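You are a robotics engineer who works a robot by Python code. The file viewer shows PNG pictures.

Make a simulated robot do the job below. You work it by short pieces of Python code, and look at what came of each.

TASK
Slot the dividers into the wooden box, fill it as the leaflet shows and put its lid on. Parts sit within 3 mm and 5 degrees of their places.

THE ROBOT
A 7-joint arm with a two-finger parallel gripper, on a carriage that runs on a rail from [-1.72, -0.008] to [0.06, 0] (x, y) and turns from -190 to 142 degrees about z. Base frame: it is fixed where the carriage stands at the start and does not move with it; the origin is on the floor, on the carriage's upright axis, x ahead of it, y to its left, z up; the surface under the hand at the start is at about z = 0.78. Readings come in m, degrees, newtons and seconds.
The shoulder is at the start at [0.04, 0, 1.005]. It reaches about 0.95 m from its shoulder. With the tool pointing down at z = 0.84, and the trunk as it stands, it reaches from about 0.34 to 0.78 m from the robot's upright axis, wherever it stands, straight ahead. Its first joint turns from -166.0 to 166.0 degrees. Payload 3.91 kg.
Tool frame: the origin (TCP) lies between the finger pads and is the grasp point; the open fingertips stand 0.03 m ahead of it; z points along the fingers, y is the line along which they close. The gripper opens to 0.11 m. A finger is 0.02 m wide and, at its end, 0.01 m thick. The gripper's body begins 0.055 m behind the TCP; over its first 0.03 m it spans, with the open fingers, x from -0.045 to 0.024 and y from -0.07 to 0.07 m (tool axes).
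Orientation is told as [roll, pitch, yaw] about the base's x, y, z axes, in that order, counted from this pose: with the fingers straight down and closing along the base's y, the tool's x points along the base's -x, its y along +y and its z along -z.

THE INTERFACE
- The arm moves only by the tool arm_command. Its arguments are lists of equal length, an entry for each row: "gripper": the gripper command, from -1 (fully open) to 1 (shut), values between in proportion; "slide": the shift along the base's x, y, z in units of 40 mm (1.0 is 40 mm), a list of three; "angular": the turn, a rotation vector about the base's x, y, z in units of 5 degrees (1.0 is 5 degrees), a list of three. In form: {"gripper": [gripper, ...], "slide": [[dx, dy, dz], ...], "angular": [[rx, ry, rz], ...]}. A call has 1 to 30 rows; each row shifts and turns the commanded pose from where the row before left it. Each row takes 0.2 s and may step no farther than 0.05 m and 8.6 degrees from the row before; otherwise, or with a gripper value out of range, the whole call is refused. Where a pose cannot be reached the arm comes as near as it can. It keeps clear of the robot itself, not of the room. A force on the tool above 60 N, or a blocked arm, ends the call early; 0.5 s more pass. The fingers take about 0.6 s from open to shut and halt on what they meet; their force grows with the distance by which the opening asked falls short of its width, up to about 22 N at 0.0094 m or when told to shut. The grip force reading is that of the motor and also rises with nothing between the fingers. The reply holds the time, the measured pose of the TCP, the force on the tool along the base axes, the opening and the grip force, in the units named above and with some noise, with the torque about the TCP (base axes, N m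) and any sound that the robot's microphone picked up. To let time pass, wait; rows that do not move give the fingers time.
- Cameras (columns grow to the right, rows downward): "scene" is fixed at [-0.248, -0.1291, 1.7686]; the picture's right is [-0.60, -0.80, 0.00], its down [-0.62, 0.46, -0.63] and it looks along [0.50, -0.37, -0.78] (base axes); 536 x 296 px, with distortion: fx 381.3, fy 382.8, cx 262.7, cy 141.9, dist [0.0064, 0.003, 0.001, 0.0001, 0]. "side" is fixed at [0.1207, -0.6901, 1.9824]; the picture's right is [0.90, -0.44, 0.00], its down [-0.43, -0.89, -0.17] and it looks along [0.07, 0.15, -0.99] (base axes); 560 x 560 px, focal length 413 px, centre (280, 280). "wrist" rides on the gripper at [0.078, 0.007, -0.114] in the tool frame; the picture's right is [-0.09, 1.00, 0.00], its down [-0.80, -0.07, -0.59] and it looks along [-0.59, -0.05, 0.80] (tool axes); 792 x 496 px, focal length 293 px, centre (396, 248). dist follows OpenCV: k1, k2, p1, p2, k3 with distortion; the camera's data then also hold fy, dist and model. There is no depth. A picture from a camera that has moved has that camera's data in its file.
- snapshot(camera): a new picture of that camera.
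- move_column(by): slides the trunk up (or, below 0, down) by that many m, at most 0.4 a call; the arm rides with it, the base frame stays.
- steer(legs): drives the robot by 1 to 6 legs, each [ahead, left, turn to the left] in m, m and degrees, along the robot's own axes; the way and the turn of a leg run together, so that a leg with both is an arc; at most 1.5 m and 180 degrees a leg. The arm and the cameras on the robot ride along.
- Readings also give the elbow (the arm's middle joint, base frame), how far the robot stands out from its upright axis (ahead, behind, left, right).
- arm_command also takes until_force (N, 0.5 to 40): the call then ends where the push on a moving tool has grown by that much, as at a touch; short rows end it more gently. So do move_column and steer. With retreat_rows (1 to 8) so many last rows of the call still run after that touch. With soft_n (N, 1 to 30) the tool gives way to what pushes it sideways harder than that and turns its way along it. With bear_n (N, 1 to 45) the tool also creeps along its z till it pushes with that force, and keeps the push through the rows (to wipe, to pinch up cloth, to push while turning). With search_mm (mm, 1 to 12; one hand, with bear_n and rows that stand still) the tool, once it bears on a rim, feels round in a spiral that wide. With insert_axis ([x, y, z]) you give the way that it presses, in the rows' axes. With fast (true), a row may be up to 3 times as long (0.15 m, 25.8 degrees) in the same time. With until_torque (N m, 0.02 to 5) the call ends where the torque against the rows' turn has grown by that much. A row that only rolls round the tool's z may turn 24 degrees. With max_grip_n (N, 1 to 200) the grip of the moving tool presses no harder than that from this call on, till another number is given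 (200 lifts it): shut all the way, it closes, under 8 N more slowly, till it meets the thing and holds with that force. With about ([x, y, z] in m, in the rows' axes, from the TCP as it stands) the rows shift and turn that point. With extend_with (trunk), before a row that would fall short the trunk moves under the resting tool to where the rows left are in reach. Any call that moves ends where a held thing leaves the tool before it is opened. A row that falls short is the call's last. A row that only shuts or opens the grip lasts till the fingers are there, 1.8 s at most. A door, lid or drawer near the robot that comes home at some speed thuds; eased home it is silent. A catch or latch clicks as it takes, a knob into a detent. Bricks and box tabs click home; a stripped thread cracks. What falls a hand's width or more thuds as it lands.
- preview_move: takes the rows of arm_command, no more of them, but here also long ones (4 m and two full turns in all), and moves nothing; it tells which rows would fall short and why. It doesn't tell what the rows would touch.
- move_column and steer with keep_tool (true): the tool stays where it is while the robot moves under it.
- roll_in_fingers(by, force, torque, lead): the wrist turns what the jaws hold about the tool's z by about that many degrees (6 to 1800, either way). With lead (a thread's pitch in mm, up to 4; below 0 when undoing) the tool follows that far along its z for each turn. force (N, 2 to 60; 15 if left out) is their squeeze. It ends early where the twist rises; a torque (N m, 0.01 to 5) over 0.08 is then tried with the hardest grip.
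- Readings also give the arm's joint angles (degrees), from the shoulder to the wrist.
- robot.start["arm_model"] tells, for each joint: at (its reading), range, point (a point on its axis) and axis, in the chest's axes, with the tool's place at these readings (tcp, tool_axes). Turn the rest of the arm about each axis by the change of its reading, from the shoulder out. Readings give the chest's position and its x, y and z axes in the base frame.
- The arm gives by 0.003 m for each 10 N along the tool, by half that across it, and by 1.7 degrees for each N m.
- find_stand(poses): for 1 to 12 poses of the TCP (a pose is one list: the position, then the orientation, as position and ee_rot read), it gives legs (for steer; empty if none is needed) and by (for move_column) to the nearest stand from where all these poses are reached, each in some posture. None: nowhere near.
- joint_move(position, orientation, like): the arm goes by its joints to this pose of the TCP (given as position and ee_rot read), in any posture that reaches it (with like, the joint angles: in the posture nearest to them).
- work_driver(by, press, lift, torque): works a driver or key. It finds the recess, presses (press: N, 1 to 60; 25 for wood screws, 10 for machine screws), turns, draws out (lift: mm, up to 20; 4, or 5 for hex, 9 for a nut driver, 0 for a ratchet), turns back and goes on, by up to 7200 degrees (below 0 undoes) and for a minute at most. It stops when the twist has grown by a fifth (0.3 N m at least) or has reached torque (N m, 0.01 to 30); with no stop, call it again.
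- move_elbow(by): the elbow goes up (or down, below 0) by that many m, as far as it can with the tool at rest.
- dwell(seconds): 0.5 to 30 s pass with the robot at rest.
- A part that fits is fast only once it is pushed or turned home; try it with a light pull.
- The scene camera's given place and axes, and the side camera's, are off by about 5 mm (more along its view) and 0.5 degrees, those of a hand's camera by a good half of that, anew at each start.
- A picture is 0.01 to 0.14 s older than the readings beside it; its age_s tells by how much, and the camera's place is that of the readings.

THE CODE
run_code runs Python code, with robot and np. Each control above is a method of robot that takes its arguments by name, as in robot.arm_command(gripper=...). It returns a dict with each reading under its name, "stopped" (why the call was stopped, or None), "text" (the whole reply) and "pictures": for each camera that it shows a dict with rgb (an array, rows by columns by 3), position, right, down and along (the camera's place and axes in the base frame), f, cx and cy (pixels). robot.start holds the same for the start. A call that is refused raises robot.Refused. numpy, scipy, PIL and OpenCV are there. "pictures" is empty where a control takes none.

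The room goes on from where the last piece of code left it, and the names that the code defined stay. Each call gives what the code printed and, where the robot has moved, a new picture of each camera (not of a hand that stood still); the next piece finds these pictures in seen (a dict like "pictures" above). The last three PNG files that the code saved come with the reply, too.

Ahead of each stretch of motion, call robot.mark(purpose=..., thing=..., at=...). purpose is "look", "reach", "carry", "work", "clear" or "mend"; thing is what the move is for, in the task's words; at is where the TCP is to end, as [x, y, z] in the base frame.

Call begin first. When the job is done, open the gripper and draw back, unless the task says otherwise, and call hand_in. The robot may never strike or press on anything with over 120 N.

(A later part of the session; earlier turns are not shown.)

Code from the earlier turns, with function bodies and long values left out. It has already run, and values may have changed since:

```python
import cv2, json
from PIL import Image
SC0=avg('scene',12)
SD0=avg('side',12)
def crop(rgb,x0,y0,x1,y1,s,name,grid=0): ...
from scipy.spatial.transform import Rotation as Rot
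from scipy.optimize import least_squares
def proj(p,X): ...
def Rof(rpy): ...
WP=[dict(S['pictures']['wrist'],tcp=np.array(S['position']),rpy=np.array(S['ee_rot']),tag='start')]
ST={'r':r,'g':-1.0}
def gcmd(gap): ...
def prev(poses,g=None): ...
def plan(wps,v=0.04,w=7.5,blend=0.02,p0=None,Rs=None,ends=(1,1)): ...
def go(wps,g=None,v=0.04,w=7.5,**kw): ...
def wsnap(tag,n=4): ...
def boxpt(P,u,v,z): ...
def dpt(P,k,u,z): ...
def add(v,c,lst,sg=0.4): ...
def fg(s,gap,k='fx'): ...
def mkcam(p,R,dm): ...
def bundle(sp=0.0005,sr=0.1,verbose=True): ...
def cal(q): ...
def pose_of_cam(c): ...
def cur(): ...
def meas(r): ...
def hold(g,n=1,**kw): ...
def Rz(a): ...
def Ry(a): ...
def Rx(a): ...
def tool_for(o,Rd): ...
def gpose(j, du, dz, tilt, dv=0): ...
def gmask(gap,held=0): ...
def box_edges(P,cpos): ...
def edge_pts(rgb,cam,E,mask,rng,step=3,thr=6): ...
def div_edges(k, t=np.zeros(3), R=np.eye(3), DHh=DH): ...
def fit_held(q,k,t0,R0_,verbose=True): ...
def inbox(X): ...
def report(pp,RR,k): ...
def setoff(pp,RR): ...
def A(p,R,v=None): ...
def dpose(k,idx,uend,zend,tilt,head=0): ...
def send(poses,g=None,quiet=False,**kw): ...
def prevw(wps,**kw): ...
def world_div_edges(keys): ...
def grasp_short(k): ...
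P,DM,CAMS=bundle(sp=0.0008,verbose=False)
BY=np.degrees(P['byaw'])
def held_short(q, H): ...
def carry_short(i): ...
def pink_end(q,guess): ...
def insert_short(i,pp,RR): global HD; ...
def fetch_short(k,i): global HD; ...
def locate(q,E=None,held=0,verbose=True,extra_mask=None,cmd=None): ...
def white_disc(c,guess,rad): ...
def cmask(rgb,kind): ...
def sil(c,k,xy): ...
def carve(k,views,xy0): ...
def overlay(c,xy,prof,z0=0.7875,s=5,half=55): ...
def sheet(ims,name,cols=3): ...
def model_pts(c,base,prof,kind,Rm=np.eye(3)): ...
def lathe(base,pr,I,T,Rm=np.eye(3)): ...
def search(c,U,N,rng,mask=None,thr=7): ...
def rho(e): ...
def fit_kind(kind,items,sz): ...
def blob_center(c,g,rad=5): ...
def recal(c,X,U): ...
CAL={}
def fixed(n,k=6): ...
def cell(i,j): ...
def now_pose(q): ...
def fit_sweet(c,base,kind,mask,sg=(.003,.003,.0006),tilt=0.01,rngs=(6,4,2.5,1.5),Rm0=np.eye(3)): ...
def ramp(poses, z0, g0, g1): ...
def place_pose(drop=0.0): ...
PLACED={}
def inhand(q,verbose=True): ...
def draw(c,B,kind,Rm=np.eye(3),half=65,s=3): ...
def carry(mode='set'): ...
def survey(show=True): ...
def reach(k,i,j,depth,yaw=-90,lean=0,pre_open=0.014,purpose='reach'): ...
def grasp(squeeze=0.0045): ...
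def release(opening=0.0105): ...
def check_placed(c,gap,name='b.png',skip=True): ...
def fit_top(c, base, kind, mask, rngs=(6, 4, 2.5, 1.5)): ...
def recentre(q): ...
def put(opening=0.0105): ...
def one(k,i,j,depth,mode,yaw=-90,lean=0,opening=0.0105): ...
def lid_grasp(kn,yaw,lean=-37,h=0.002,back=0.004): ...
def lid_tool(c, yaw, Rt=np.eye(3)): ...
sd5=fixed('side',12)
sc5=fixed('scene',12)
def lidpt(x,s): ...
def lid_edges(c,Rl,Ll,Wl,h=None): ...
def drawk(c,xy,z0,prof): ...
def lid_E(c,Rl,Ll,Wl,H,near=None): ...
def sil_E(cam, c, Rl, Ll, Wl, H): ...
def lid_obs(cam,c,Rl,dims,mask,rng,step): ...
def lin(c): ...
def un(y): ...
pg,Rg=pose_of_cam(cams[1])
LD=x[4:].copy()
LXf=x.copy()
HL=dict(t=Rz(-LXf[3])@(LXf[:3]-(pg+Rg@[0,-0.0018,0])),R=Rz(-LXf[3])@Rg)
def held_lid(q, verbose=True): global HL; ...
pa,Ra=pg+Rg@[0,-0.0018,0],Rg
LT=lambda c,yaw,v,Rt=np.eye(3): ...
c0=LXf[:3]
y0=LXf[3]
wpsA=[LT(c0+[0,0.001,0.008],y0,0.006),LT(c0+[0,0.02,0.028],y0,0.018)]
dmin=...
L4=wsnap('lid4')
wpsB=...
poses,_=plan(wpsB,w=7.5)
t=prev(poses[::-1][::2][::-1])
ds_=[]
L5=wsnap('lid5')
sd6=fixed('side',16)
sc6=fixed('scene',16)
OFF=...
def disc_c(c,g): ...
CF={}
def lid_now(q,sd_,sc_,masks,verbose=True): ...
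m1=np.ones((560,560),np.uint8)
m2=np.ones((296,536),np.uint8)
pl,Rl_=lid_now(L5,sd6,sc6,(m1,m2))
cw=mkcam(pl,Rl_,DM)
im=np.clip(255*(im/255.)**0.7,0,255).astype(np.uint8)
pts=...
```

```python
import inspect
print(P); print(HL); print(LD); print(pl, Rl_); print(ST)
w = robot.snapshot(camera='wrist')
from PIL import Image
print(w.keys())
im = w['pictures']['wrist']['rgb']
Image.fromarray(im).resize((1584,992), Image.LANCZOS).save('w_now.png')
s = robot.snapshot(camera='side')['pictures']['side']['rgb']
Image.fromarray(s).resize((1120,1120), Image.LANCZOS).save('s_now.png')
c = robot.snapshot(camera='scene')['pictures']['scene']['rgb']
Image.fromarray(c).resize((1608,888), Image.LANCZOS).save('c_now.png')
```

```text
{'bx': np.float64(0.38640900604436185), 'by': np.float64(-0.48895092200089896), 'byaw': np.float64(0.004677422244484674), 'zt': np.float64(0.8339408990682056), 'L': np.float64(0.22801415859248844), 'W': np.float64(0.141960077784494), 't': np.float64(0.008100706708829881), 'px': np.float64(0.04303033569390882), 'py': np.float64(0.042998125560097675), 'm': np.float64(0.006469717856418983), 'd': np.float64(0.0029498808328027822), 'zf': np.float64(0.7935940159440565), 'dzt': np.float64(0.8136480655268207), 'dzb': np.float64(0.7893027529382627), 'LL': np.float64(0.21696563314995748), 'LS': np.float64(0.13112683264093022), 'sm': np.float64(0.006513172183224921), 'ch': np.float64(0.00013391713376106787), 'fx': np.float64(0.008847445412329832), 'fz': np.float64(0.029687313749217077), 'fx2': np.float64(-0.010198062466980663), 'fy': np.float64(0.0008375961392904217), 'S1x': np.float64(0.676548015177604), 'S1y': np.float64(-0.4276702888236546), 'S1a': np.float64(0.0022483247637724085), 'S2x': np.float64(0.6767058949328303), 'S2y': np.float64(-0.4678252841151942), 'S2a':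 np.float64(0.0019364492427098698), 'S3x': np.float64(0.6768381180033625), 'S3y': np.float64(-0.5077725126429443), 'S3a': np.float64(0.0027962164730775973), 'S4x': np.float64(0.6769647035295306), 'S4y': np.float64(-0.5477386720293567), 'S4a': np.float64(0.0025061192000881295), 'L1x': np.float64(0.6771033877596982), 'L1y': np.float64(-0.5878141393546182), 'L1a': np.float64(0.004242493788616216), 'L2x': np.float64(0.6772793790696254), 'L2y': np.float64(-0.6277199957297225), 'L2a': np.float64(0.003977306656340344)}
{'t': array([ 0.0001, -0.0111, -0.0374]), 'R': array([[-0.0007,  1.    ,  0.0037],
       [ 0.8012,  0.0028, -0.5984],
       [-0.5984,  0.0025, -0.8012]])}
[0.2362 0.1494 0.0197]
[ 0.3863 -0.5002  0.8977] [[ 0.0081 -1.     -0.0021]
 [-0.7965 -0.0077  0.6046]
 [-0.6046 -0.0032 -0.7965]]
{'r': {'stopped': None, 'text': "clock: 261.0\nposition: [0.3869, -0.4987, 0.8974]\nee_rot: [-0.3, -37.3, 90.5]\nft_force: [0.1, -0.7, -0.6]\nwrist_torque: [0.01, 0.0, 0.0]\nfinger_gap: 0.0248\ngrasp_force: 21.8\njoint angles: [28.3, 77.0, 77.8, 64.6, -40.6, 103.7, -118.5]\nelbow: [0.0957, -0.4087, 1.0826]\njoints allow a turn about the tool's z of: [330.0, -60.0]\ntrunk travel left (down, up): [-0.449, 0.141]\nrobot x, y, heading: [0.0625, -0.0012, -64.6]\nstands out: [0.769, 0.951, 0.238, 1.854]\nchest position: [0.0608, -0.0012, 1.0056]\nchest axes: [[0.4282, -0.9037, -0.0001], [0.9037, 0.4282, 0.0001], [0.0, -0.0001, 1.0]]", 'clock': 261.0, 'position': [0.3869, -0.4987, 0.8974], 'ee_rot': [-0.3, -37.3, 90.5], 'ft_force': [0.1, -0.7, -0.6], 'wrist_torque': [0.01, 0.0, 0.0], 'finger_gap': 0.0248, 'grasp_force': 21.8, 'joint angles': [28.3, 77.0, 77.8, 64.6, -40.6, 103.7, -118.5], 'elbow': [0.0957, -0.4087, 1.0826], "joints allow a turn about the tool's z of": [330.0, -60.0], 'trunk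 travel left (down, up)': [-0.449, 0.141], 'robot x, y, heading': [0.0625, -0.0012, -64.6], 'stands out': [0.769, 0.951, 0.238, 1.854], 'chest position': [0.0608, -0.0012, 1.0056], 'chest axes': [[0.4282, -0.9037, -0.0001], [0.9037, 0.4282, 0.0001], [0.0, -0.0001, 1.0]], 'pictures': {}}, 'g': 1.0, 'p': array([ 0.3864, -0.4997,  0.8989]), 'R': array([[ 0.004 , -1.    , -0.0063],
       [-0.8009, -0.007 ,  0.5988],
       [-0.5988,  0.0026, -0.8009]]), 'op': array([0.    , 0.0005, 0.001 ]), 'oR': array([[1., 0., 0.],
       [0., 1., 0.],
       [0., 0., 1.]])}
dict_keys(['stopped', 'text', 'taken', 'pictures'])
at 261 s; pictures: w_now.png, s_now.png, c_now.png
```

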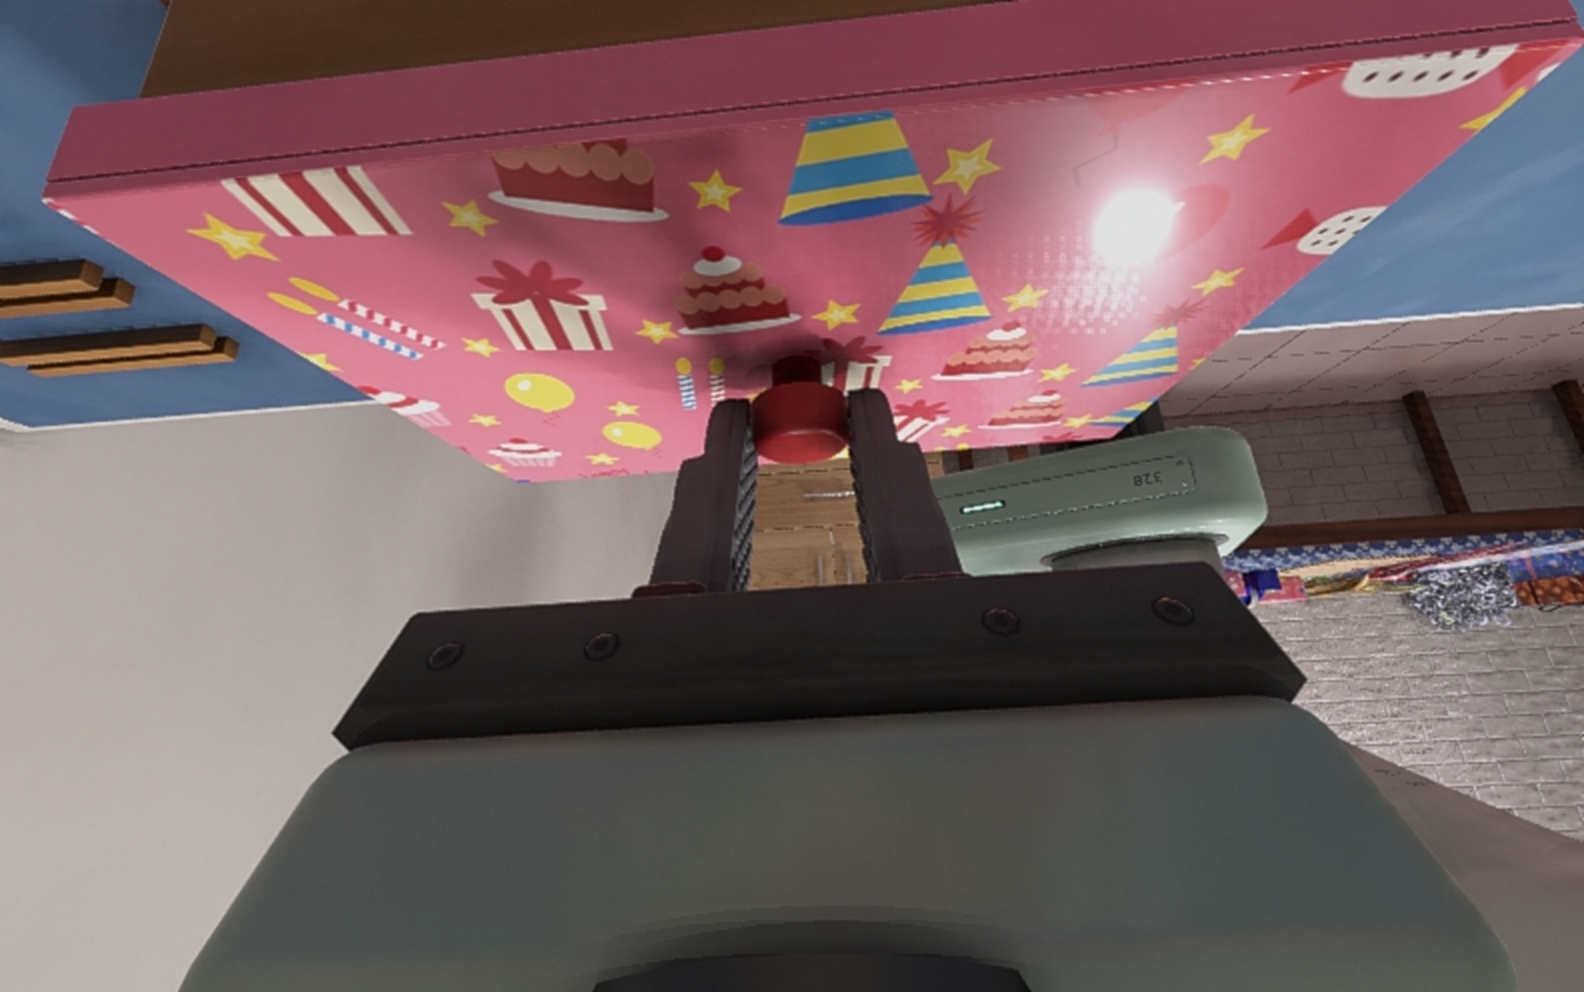

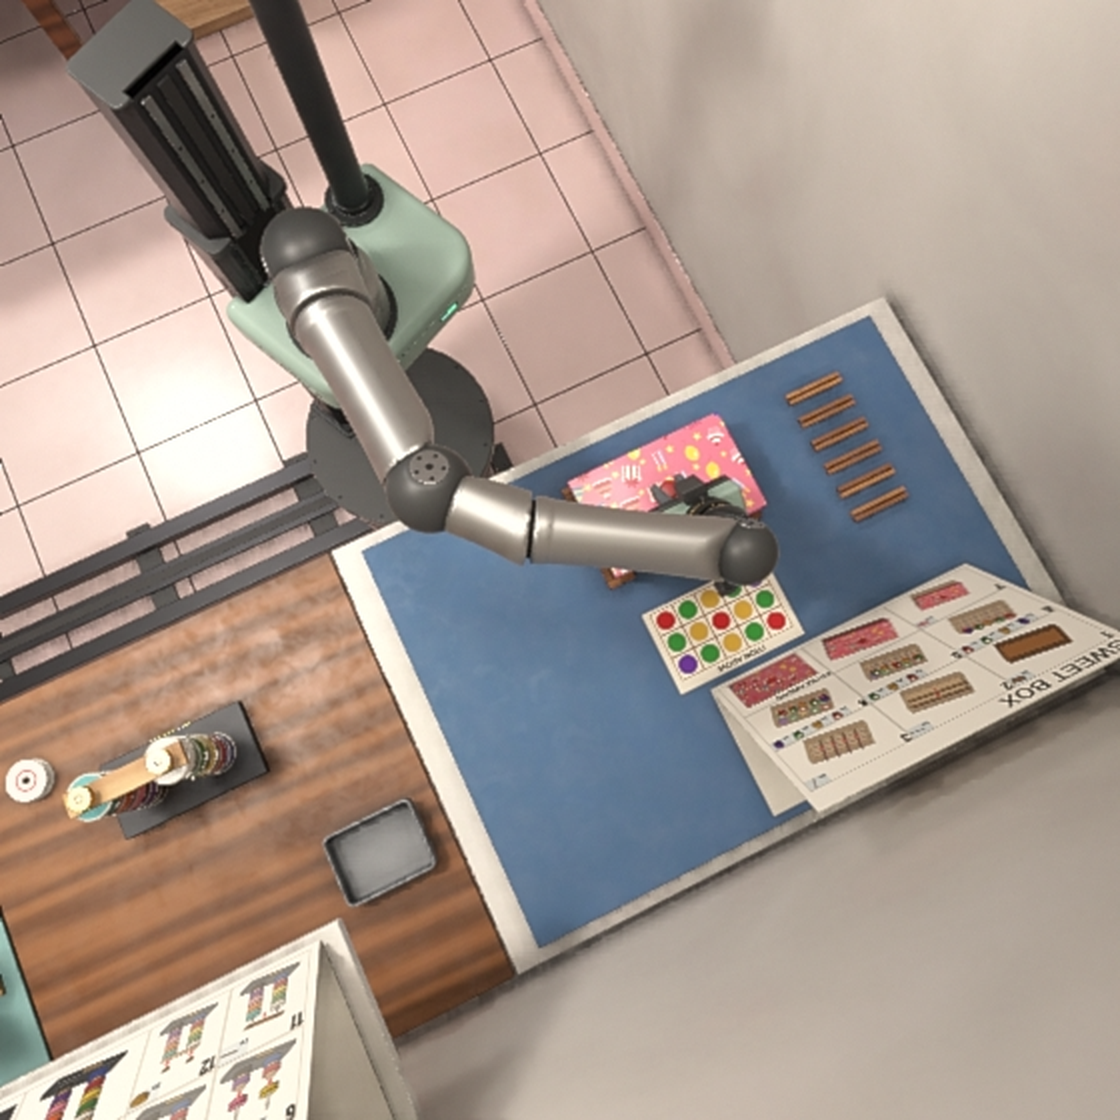

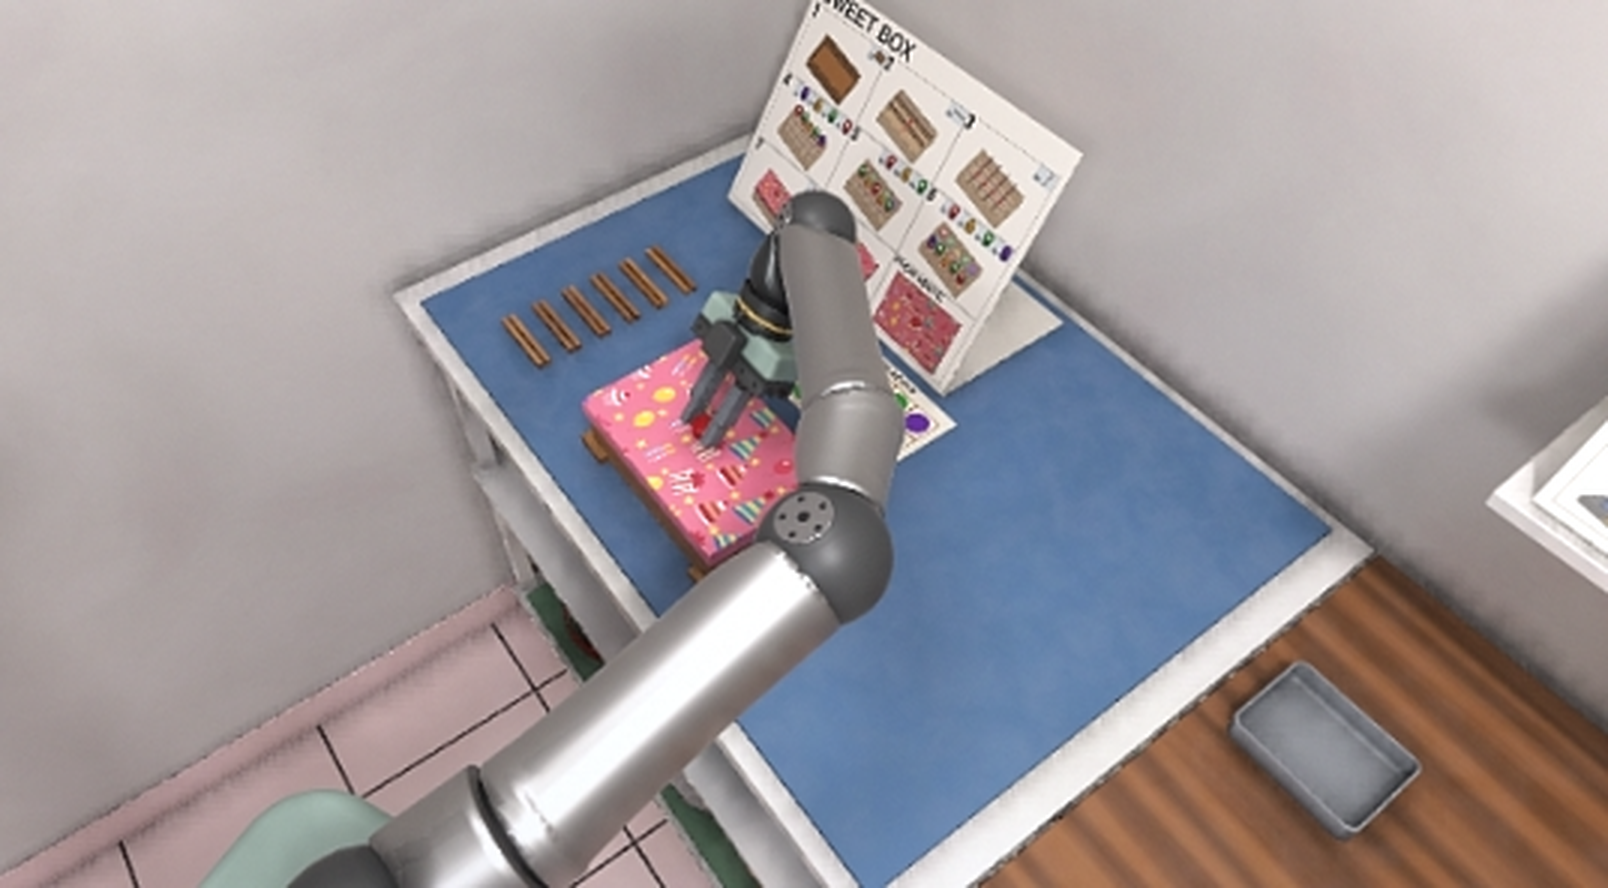

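```python
setoff(pl,Rl_)
cx_,cy_=P['bx']-0.0003,P['by']+0.0005
zt=P['zt']
wps=[LT([cx_,cy_,zt+0.0225],180+BY,0.002),
     LT([cx_,cy_,zt+0.0165],180+BY,0.001),
     LT([cx_,cy_,zt+0.0070],180+BY,0.002),
     LT([cx_,cy_,zt+0.0020],180+BY,0.001)]
print([ (w_[0]).round(4) for w_ in wps], cur()[0])
robot.mark(purpose='carry',thing='lid',at=[float(x) for x in lid_tool([cx_,cy_,zt+0.004],180+BY)[0]])
r=go(wps,until_force=2.5)
print(r['text'])
q=wsnap('L6'); sd=fixed('side'); sc=fixed('scene')
held_lid(q)
pl2,Rl2=lid_now(q,sd,sc,(m1,m2))
```

```text
[array([ 0.3864, -0.499 ,  0.895 ]), array([ 0.3864, -0.499 ,  0.889 ]), array([ 0.3864, -0.499 ,  0.8795]), array([ 0.3864, -0.499 ,  0.8745])] [ 0.3864 -0.4997  0.8989]
t 265.2 pos [ 0.3871 -0.4983  0.8763] err mm [0.7 0.7 0. ] deg [ 0.56 -0.39  0.07] F [0.1, -0.4, 0.7] T [0.02, -0.03, 0.0] gap 0.0248 grip 21.6 q [28.3, 78.2, 76.4, 65.3, -41.7, 101.8, -119.1] ['touch in row 18 of 19']
clock: 265.2
position: [0.3871, -0.4983, 0.8763]
ee_rot: [0.1, -36.9, 90.4]
ft_force: [0.1, -0.4, 0.7]
wrist_torque: [0.02, -0.03, 0.0]
finger_gap: 0.0248
grasp_force: 21.6
joint angles: [28.3, 78.2, 76.4, 65.3, -41.7, 101.8, -119.1]
elbow: [0.0965, -0.41, 1.0741]
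joints allow a turn about the tool's z of: [330.0, -60.0]
trunk travel left (down, up): [-0.45, 0.14]
robot x, y, heading: [0.0625, -0.0012, -64.6]
stands out: [0.768, 0.951, 0.238, 1.854]
chest position: [0.0608, -0.0011, 1.0056]
chest axes: [[0.4282, -0.9037, 0.0], [0.9037, 0.4282, 0.0], [0.0, 0.0, 1.0]]
stopped in row 18: the force on the tool changed by as much as was asked; the commanded pose now lies on the row's line, as far along as the tool got
lid in hand: shift mm [-0.06  0.02  0.01] deg [-0.14 -0.05  0.02] 209 0.12
side [('lx-', 33, 0.05), ('ly-', 53, 0.0)]
scene [('lx-', 29, -0.11), ('ly+', 10, 0.23)]
pose shift [-0.01 -1.26 -0.14] [-0.042  0.039  0.06 ]
lid top middle in box mm [0.14 0.13 4.79] turn deg [0.18 0.02 0.07]
at 265 s; pictures: scene, wrist, side
```

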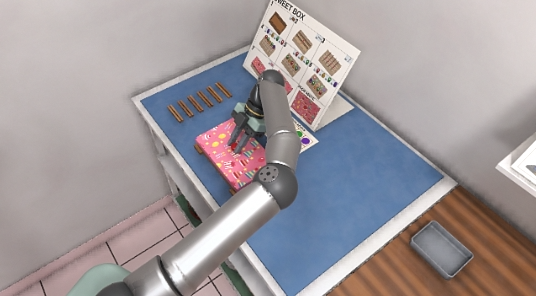

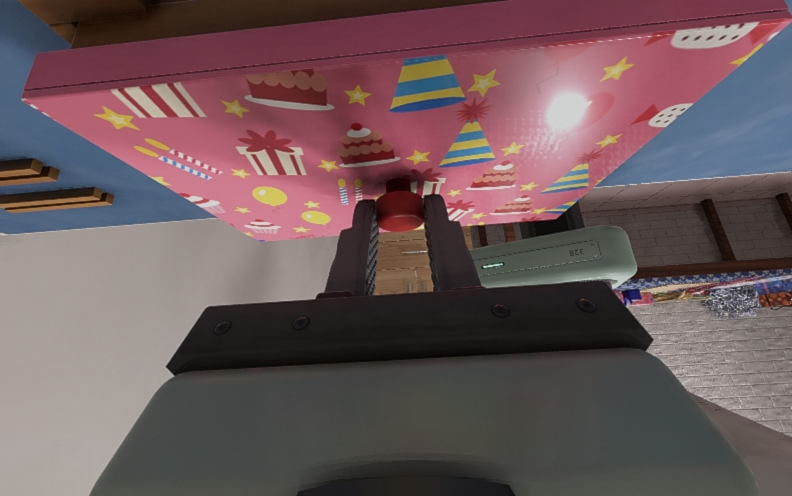

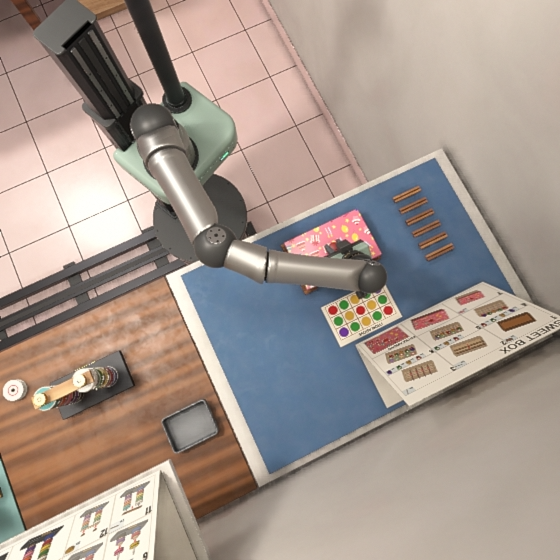

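```python
sd=fixed('side',16)
import cv2
src=np.float32([[563,316],[407,405],[356,342],[484,281]])
im=sd['rgb']
# leaflet corners in the side picture: rectify
Hm=cv2.getPerspectiveTransform(np.float32([[566,319],[408,405],[356,342],[484,281]]),np.float32([[0,0],[1500,0],[1500,1100],[0,1100]]))
o=cv2.warpPerspective(im,Hm,(1500,1100),flags=cv2.INTER_LANCZOS4)
Image.fromarray(o).save('leaf_last.png')
print([ (i,q_['tag']) for i,q_ in enumerate(WP)])
```

```text
[(0, 'start'), (1, 'V1'), (2, 'V2'), (3, 'V3'), (4, 'V4'), (5, 'V5'), (6, 'V6'), (7, 'V7'), (8, 'V8'), (9, 'V9'), (10, 'V10'), (11, 'V11'), (12, 'V12'), (13, 'V13'), (14, 'V14'), (15, 'V15'), (16, 'ins'), (17, 'gS3'), (18, 'hS3'), (19, 'ins'), (20, 'gS2'), (21, 'hS2'), (22, 'ins'), (23, 'gS1'), (24, 'hS1'), (25, 'ins'), (26, 'preG6'), (27, 'gripG6'), (28, 'hovG6'), (29, 'putG6'), (30, 'preG5'), (31, 'gripG5'), (32, 'hovG5'), (33, 'putG5'), (34, 'preY3'), (35, 'gripY3'), (36, 'hovY3'), (37, 'putY3'), (38, 'preR2'), (39, 'preG5'), (40, 'gripG5'), (41, 'mend'), (42, 'putG5'), (43, 'preG6'), (44, 'gripG6'), (45, 'mend'), (46, 'putG6'), (47, 'preP2'), (48, 'gripP2'), (49, 'hovP2'), (50, 'putP2'), (51, 'preR2'), (52, 'gripR2'), (53, 'hovR2'), (54, 'putR2'), (55, 'preY2'), (56, 'gripY2'), (57, 'hovY2'), (58, 'putY2'), (59, 'preY1'), (60, 'gripY1'), (61, 'hovY1'), (62, 'putY1'), (63, 'preR3'), (64, 'gripR3'), (65, 'hovR3'), (66, 'putR3'), (67, 'preG4'), (68, 'gripG4'), (69, 'hovG4'), (70, 'putG4'), (71, 'preG3'), (72, 'gripG3'), (73, 'hovG3'), (74, 'putG3'), (75, 'preY4'), (76, 'gripY4'), (77, 'hovY4'), (78, 'putY4'), (79, 'preG2'), (80, 'gripG2'), (81, 'hovG2'), (82, 'putG2'), (83, 'preG1'), (84, 'gripG1'), (85, 'hovG1'), (86, 'putG1'), (87, 'preP1'), (88, 'gripP1'), (89, 'hovP1'), (90, 'putP1'), (91, 'preR1'), (92, 'gripR1'),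 (93, 'hovR1'), (94, 'putR1'), (95, 'lid1'), (96, 'lid2'), (97, 'lid3'), (98, 'lid4'), (99, 'lid5'), (100, 'L6')]
at 265 s; pictures: leaf_last.png
```

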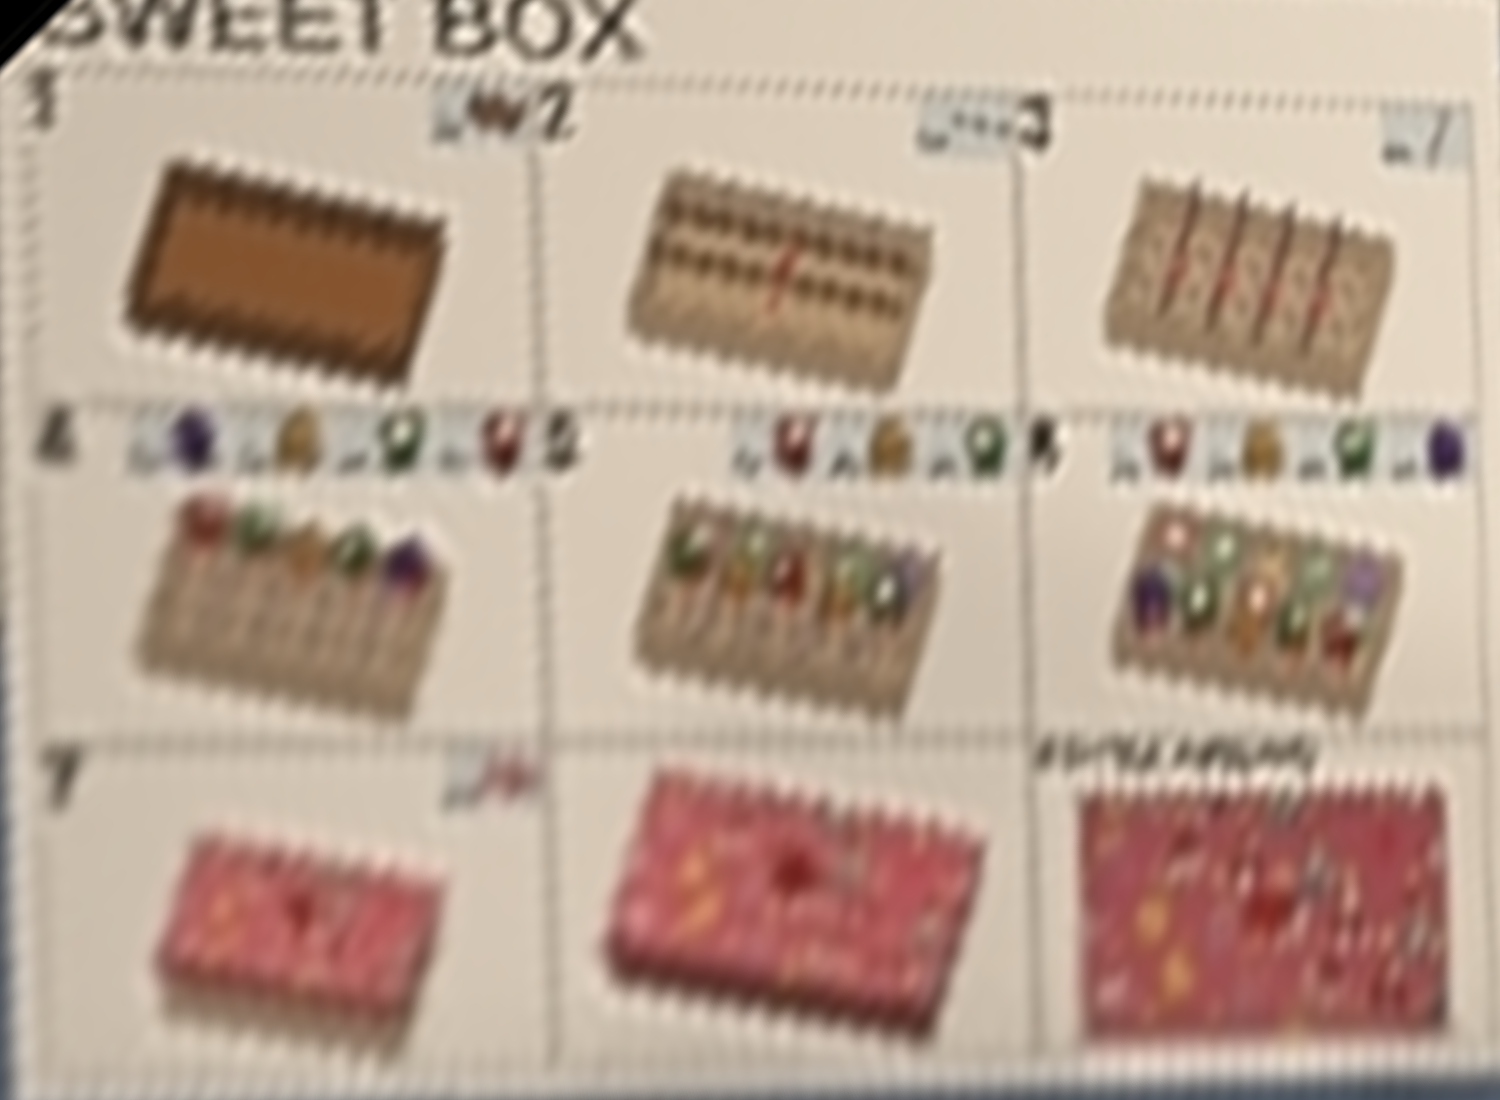

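```python
p0,R0=cur(); print(p0)
robot.mark(purpose='work',thing='lid',at=[float(x) for x in (np.array(ST['r']['position'])-[0,0,0.001])])
poses=[(p0-[0,0,0.001*k],R0) for k in (1,2,3)]+[(p0-[0,0,0.003],R0)]*2
r=send(poses,1.0,until_force=12)
print(r['text'])
q=wsnap('L7'); sd=fixed('side'); sc=fixed('scene')
held_lid(q)
pl3,Rl3=lid_now(q,sd,sc,(m1,m2))
```

```text
[ 0.3864 -0.499   0.8763]
t 266.3 pos [ 0.3871 -0.4983  0.8763] err mm [0.7 0.7 3. ] deg [ 29.09 -28.74  87.01] F [-0.5, 1.0, 7.4] T [0.04, -0.02, -0.02] gap 0.0248 grip 22.2 q [28.2, 78.3, 76.4, 65.1, -41.6, 101.9, -119.2] ['mean force: [-0.24, 0.43, 7.69]']
clock: 266.3
position: [0.3871, -0.4983, 0.8763]
ee_rot: [0.1, -36.9, 90.4]
ft_force: [-0.5, 1.0, 7.4]
mean force: [-0.24, 0.43, 7.69]
wrist_torque: [0.04, -0.02, -0.02]
finger_gap: 0.0248
grasp_force: 22.2
joint angles: [28.2, 78.3, 76.4, 65.1, -41.6, 101.9, -119.2]
elbow: [0.0965, -0.4081, 1.0726]
joints allow a turn about the tool's z of: [330.0, -60.0]
trunk travel left (down, up): [-0.45, 0.14]
robot x, y, heading: [0.0625, -0.0012, -64.6]
stands out: [0.768, 0.951, 0.238, 1.854]
chest position: [0.0606, -0.0008, 1.0057]
chest axes: [[0.4282, -0.9037, 0.0004], [0.9037, 0.4282, 0.0001], [-0.0002, 0.0003, 1.0]]
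lid in hand: shift mm [ 0.01 -0.01  0.01] deg [ 0.04  0.   -0.  ] 208 0.12
side [('lx-', 9, -0.12), ('ly+', 5, -0.04), ('ly-', 9, -0.02)]
scene [('lx-', 10, -0.3), ('ly+', 16, 0.28), ('ly-', 9, -0.11)]
pose shift [-0.17 -1.26  0.31] [-0.018  -0.006  -0.0045]
lid top middle in box mm [-2.74  8.31  7.38] turn deg [ 14.36 -14.35  43.45]
at 266 s; pictures: scene, wrist, side
```

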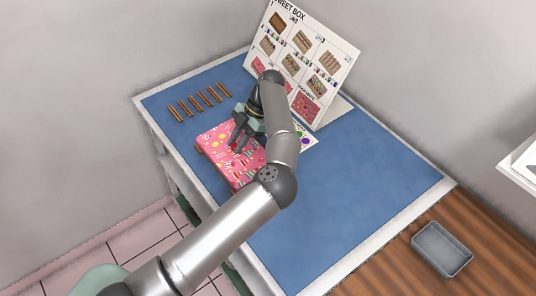

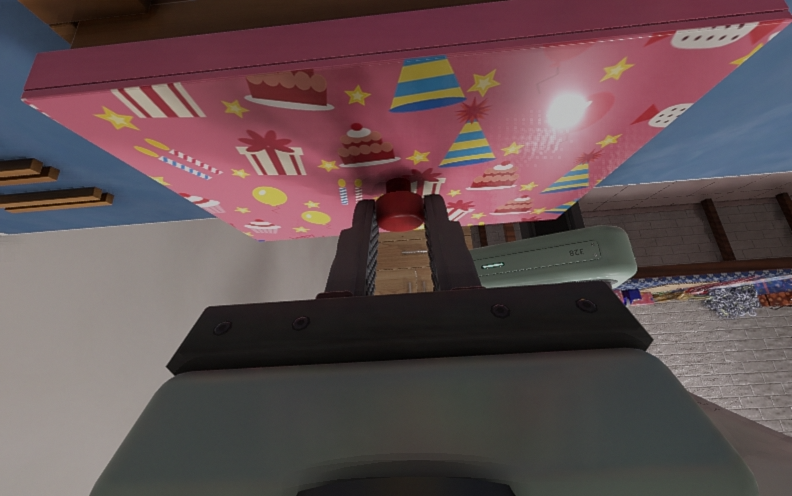

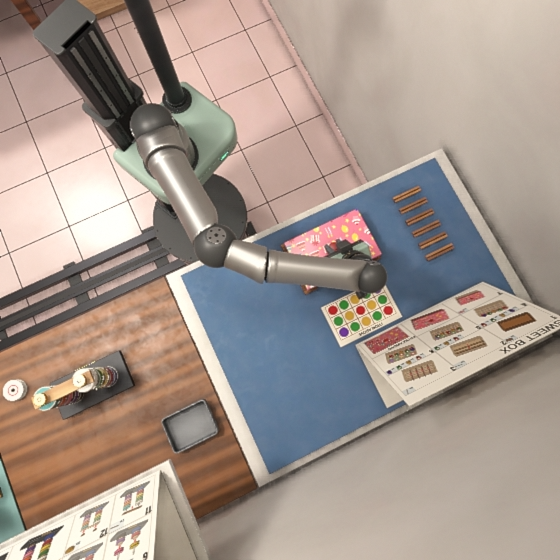

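```python
R0=np.diag([-1.,1.,-1.])
print(np.degrees(Rot.from_matrix(Rof(ST['r']['ee_rot'])@ST['R'].T).as_rotvec()))
pl3,Rl3=lid_now(q,sd,sc,(m1,m2))
pc_,Rc_=cur()
print(pc_,Rc_)
# height at which the lid lay on the mat / other references
print([ (x['tag'],x['tcp']) for x in WP[-8:]])
```

```text
[ 0.5646 -0.3918  0.0733]
side [('lx-', 33, 0.03), ('ly-', 53, 0.0)]
scene [('lx-', 29, -0.07), ('ly+', 10, 0.4)]
pose shift [ 0.3  -1.08  0.51] [-0.0345  0.0105  0.06  ]
lid top middle in box mm [0.46 0.31 3.95] turn deg [ 0.18 -0.01  0.06]
[ 0.3864 -0.499   0.8733] [[ 0.0005 -0.9999 -0.0107]
 [-0.8055 -0.0067  0.5925]
 [-0.5925  0.0083 -0.8055]]
[('putR1', array([ 0.2996, -0.4453,  0.8649])), ('lid1', array([ 0.1678, -0.8441,  0.8845])), ('lid2', array([ 0.17  , -0.8805,  0.8459])), ('lid3', array([ 0.1693, -0.8808,  0.8461])), ('lid4', array([ 0.1679, -0.8613,  0.874 ])), ('lid5', array([ 0.3869, -0.4987,  0.8974])), ('L6', array([ 0.3871, -0.4983,  0.8763])), ('L7', array([ 0.3871, -0.4983,  0.8763]))]
at 266 s; pictures: none, as the robot has not moved
```

```python
pc_,Rc_=cur()
pe=pc_+[0,0,0.003]
end=pe+[0,-0.035,0.13]
wps=[(pe+[0,-0.012,0.03],Rc_,0.02),(end,Rc_,0.04)]
ret,_=plan(wps,p0=pe,Rs=Rc_)
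poses=[(pe,Rc_)]*3+ret
print(prev(poses))
gs=[gcmd(0.06)]*3+[-1.0]*len(ret)
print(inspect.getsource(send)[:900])
```

```text
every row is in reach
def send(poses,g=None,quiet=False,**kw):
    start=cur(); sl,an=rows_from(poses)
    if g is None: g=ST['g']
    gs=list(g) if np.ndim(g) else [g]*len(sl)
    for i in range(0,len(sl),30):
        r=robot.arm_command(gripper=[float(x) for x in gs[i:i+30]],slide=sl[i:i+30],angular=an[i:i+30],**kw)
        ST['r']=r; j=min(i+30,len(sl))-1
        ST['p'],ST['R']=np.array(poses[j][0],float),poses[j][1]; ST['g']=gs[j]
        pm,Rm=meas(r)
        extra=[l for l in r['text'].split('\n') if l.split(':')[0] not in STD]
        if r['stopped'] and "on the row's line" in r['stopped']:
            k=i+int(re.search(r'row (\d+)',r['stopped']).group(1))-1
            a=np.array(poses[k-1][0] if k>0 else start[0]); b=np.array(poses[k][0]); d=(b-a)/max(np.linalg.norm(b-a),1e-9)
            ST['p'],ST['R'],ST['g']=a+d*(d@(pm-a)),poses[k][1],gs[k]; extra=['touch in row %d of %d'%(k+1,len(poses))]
at 266 s; pictures: scene, wrist, side
```

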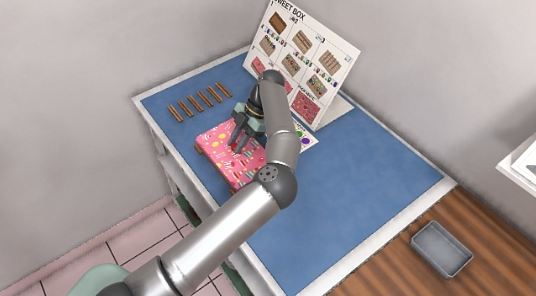

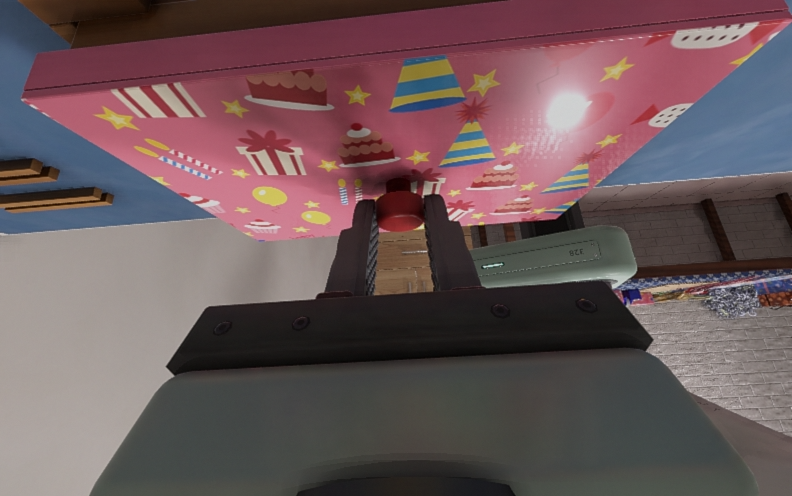

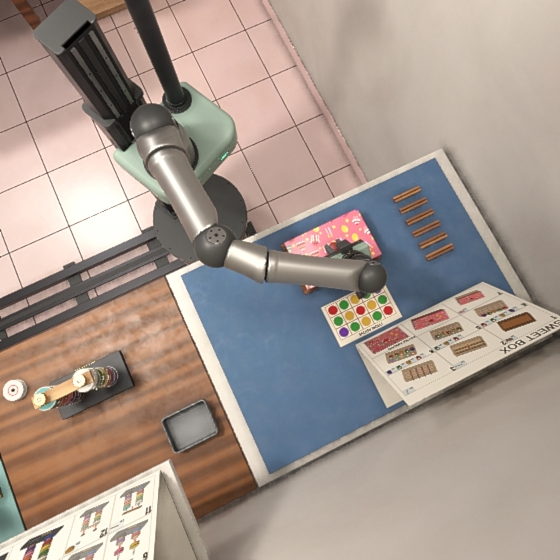

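```python
robot.mark(purpose='clear',thing='lid',at=[float(x) for x in end])
r=send(poses,gs)
print(r['text'])
q=wsnap('final'); sd=fixed('side'); sc=fixed('scene')
Image.fromarray(q['rgb']).resize((1584,992), Image.LANCZOS).save('w_fin.png')
Image.fromarray(sc['rgb'][90:230,150:330]).resize((1440,1120), Image.LANCZOS).save('c_fin.png')
Image.fromarray(sd['rgb'][170:360,250:470]).resize((1320,1140), Image.LANCZOS).save('s_fin.png')
```

```text
t 268.6 pos [ 0.3873 -0.5327  1.0059] err mm [ 0.9  1.3 -0.4] deg [0.26 0.01 0.17] F [-0.5, 0.4, 0.3] T [0.02, 0.0, -0.05] gap 0.1094 grip 0.1 q [19.5, 66.3, 66.4, 45.6, -28.9, 115.5, -126.8] 
clock: 268.6
position: [0.3873, -0.5327, 1.0059]
ee_rot: [0.6, -36.6, 90.2]
ft_force: [-0.5, 0.4, 0.3]
wrist_torque: [0.02, 0.0, -0.05]
finger_gap: 0.1094
grasp_force: 0.1
joint angles: [19.5, 66.3, 66.4, 45.6, -28.9, 115.5, -126.8]
elbow: [0.1486, -0.3845, 1.1444]
joints allow a turn about the tool's z of: [330.0, -40.0]
trunk travel left (down, up): [-0.45, 0.14]
robot x, y, heading: [0.0625, -0.0012, -64.6]
stands out: [0.796, 0.951, 0.238, 1.854]
chest position: [0.0608, -0.0012, 1.006]
chest axes: [[0.4282, -0.9037, -0.0001], [0.9037, 0.4282, 0.0001], [0.0, -0.0002, 1.0]]
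at 269 s; pictures: scene, wrist, side, w_fin.png, c_fin.png, s_fin.png
```

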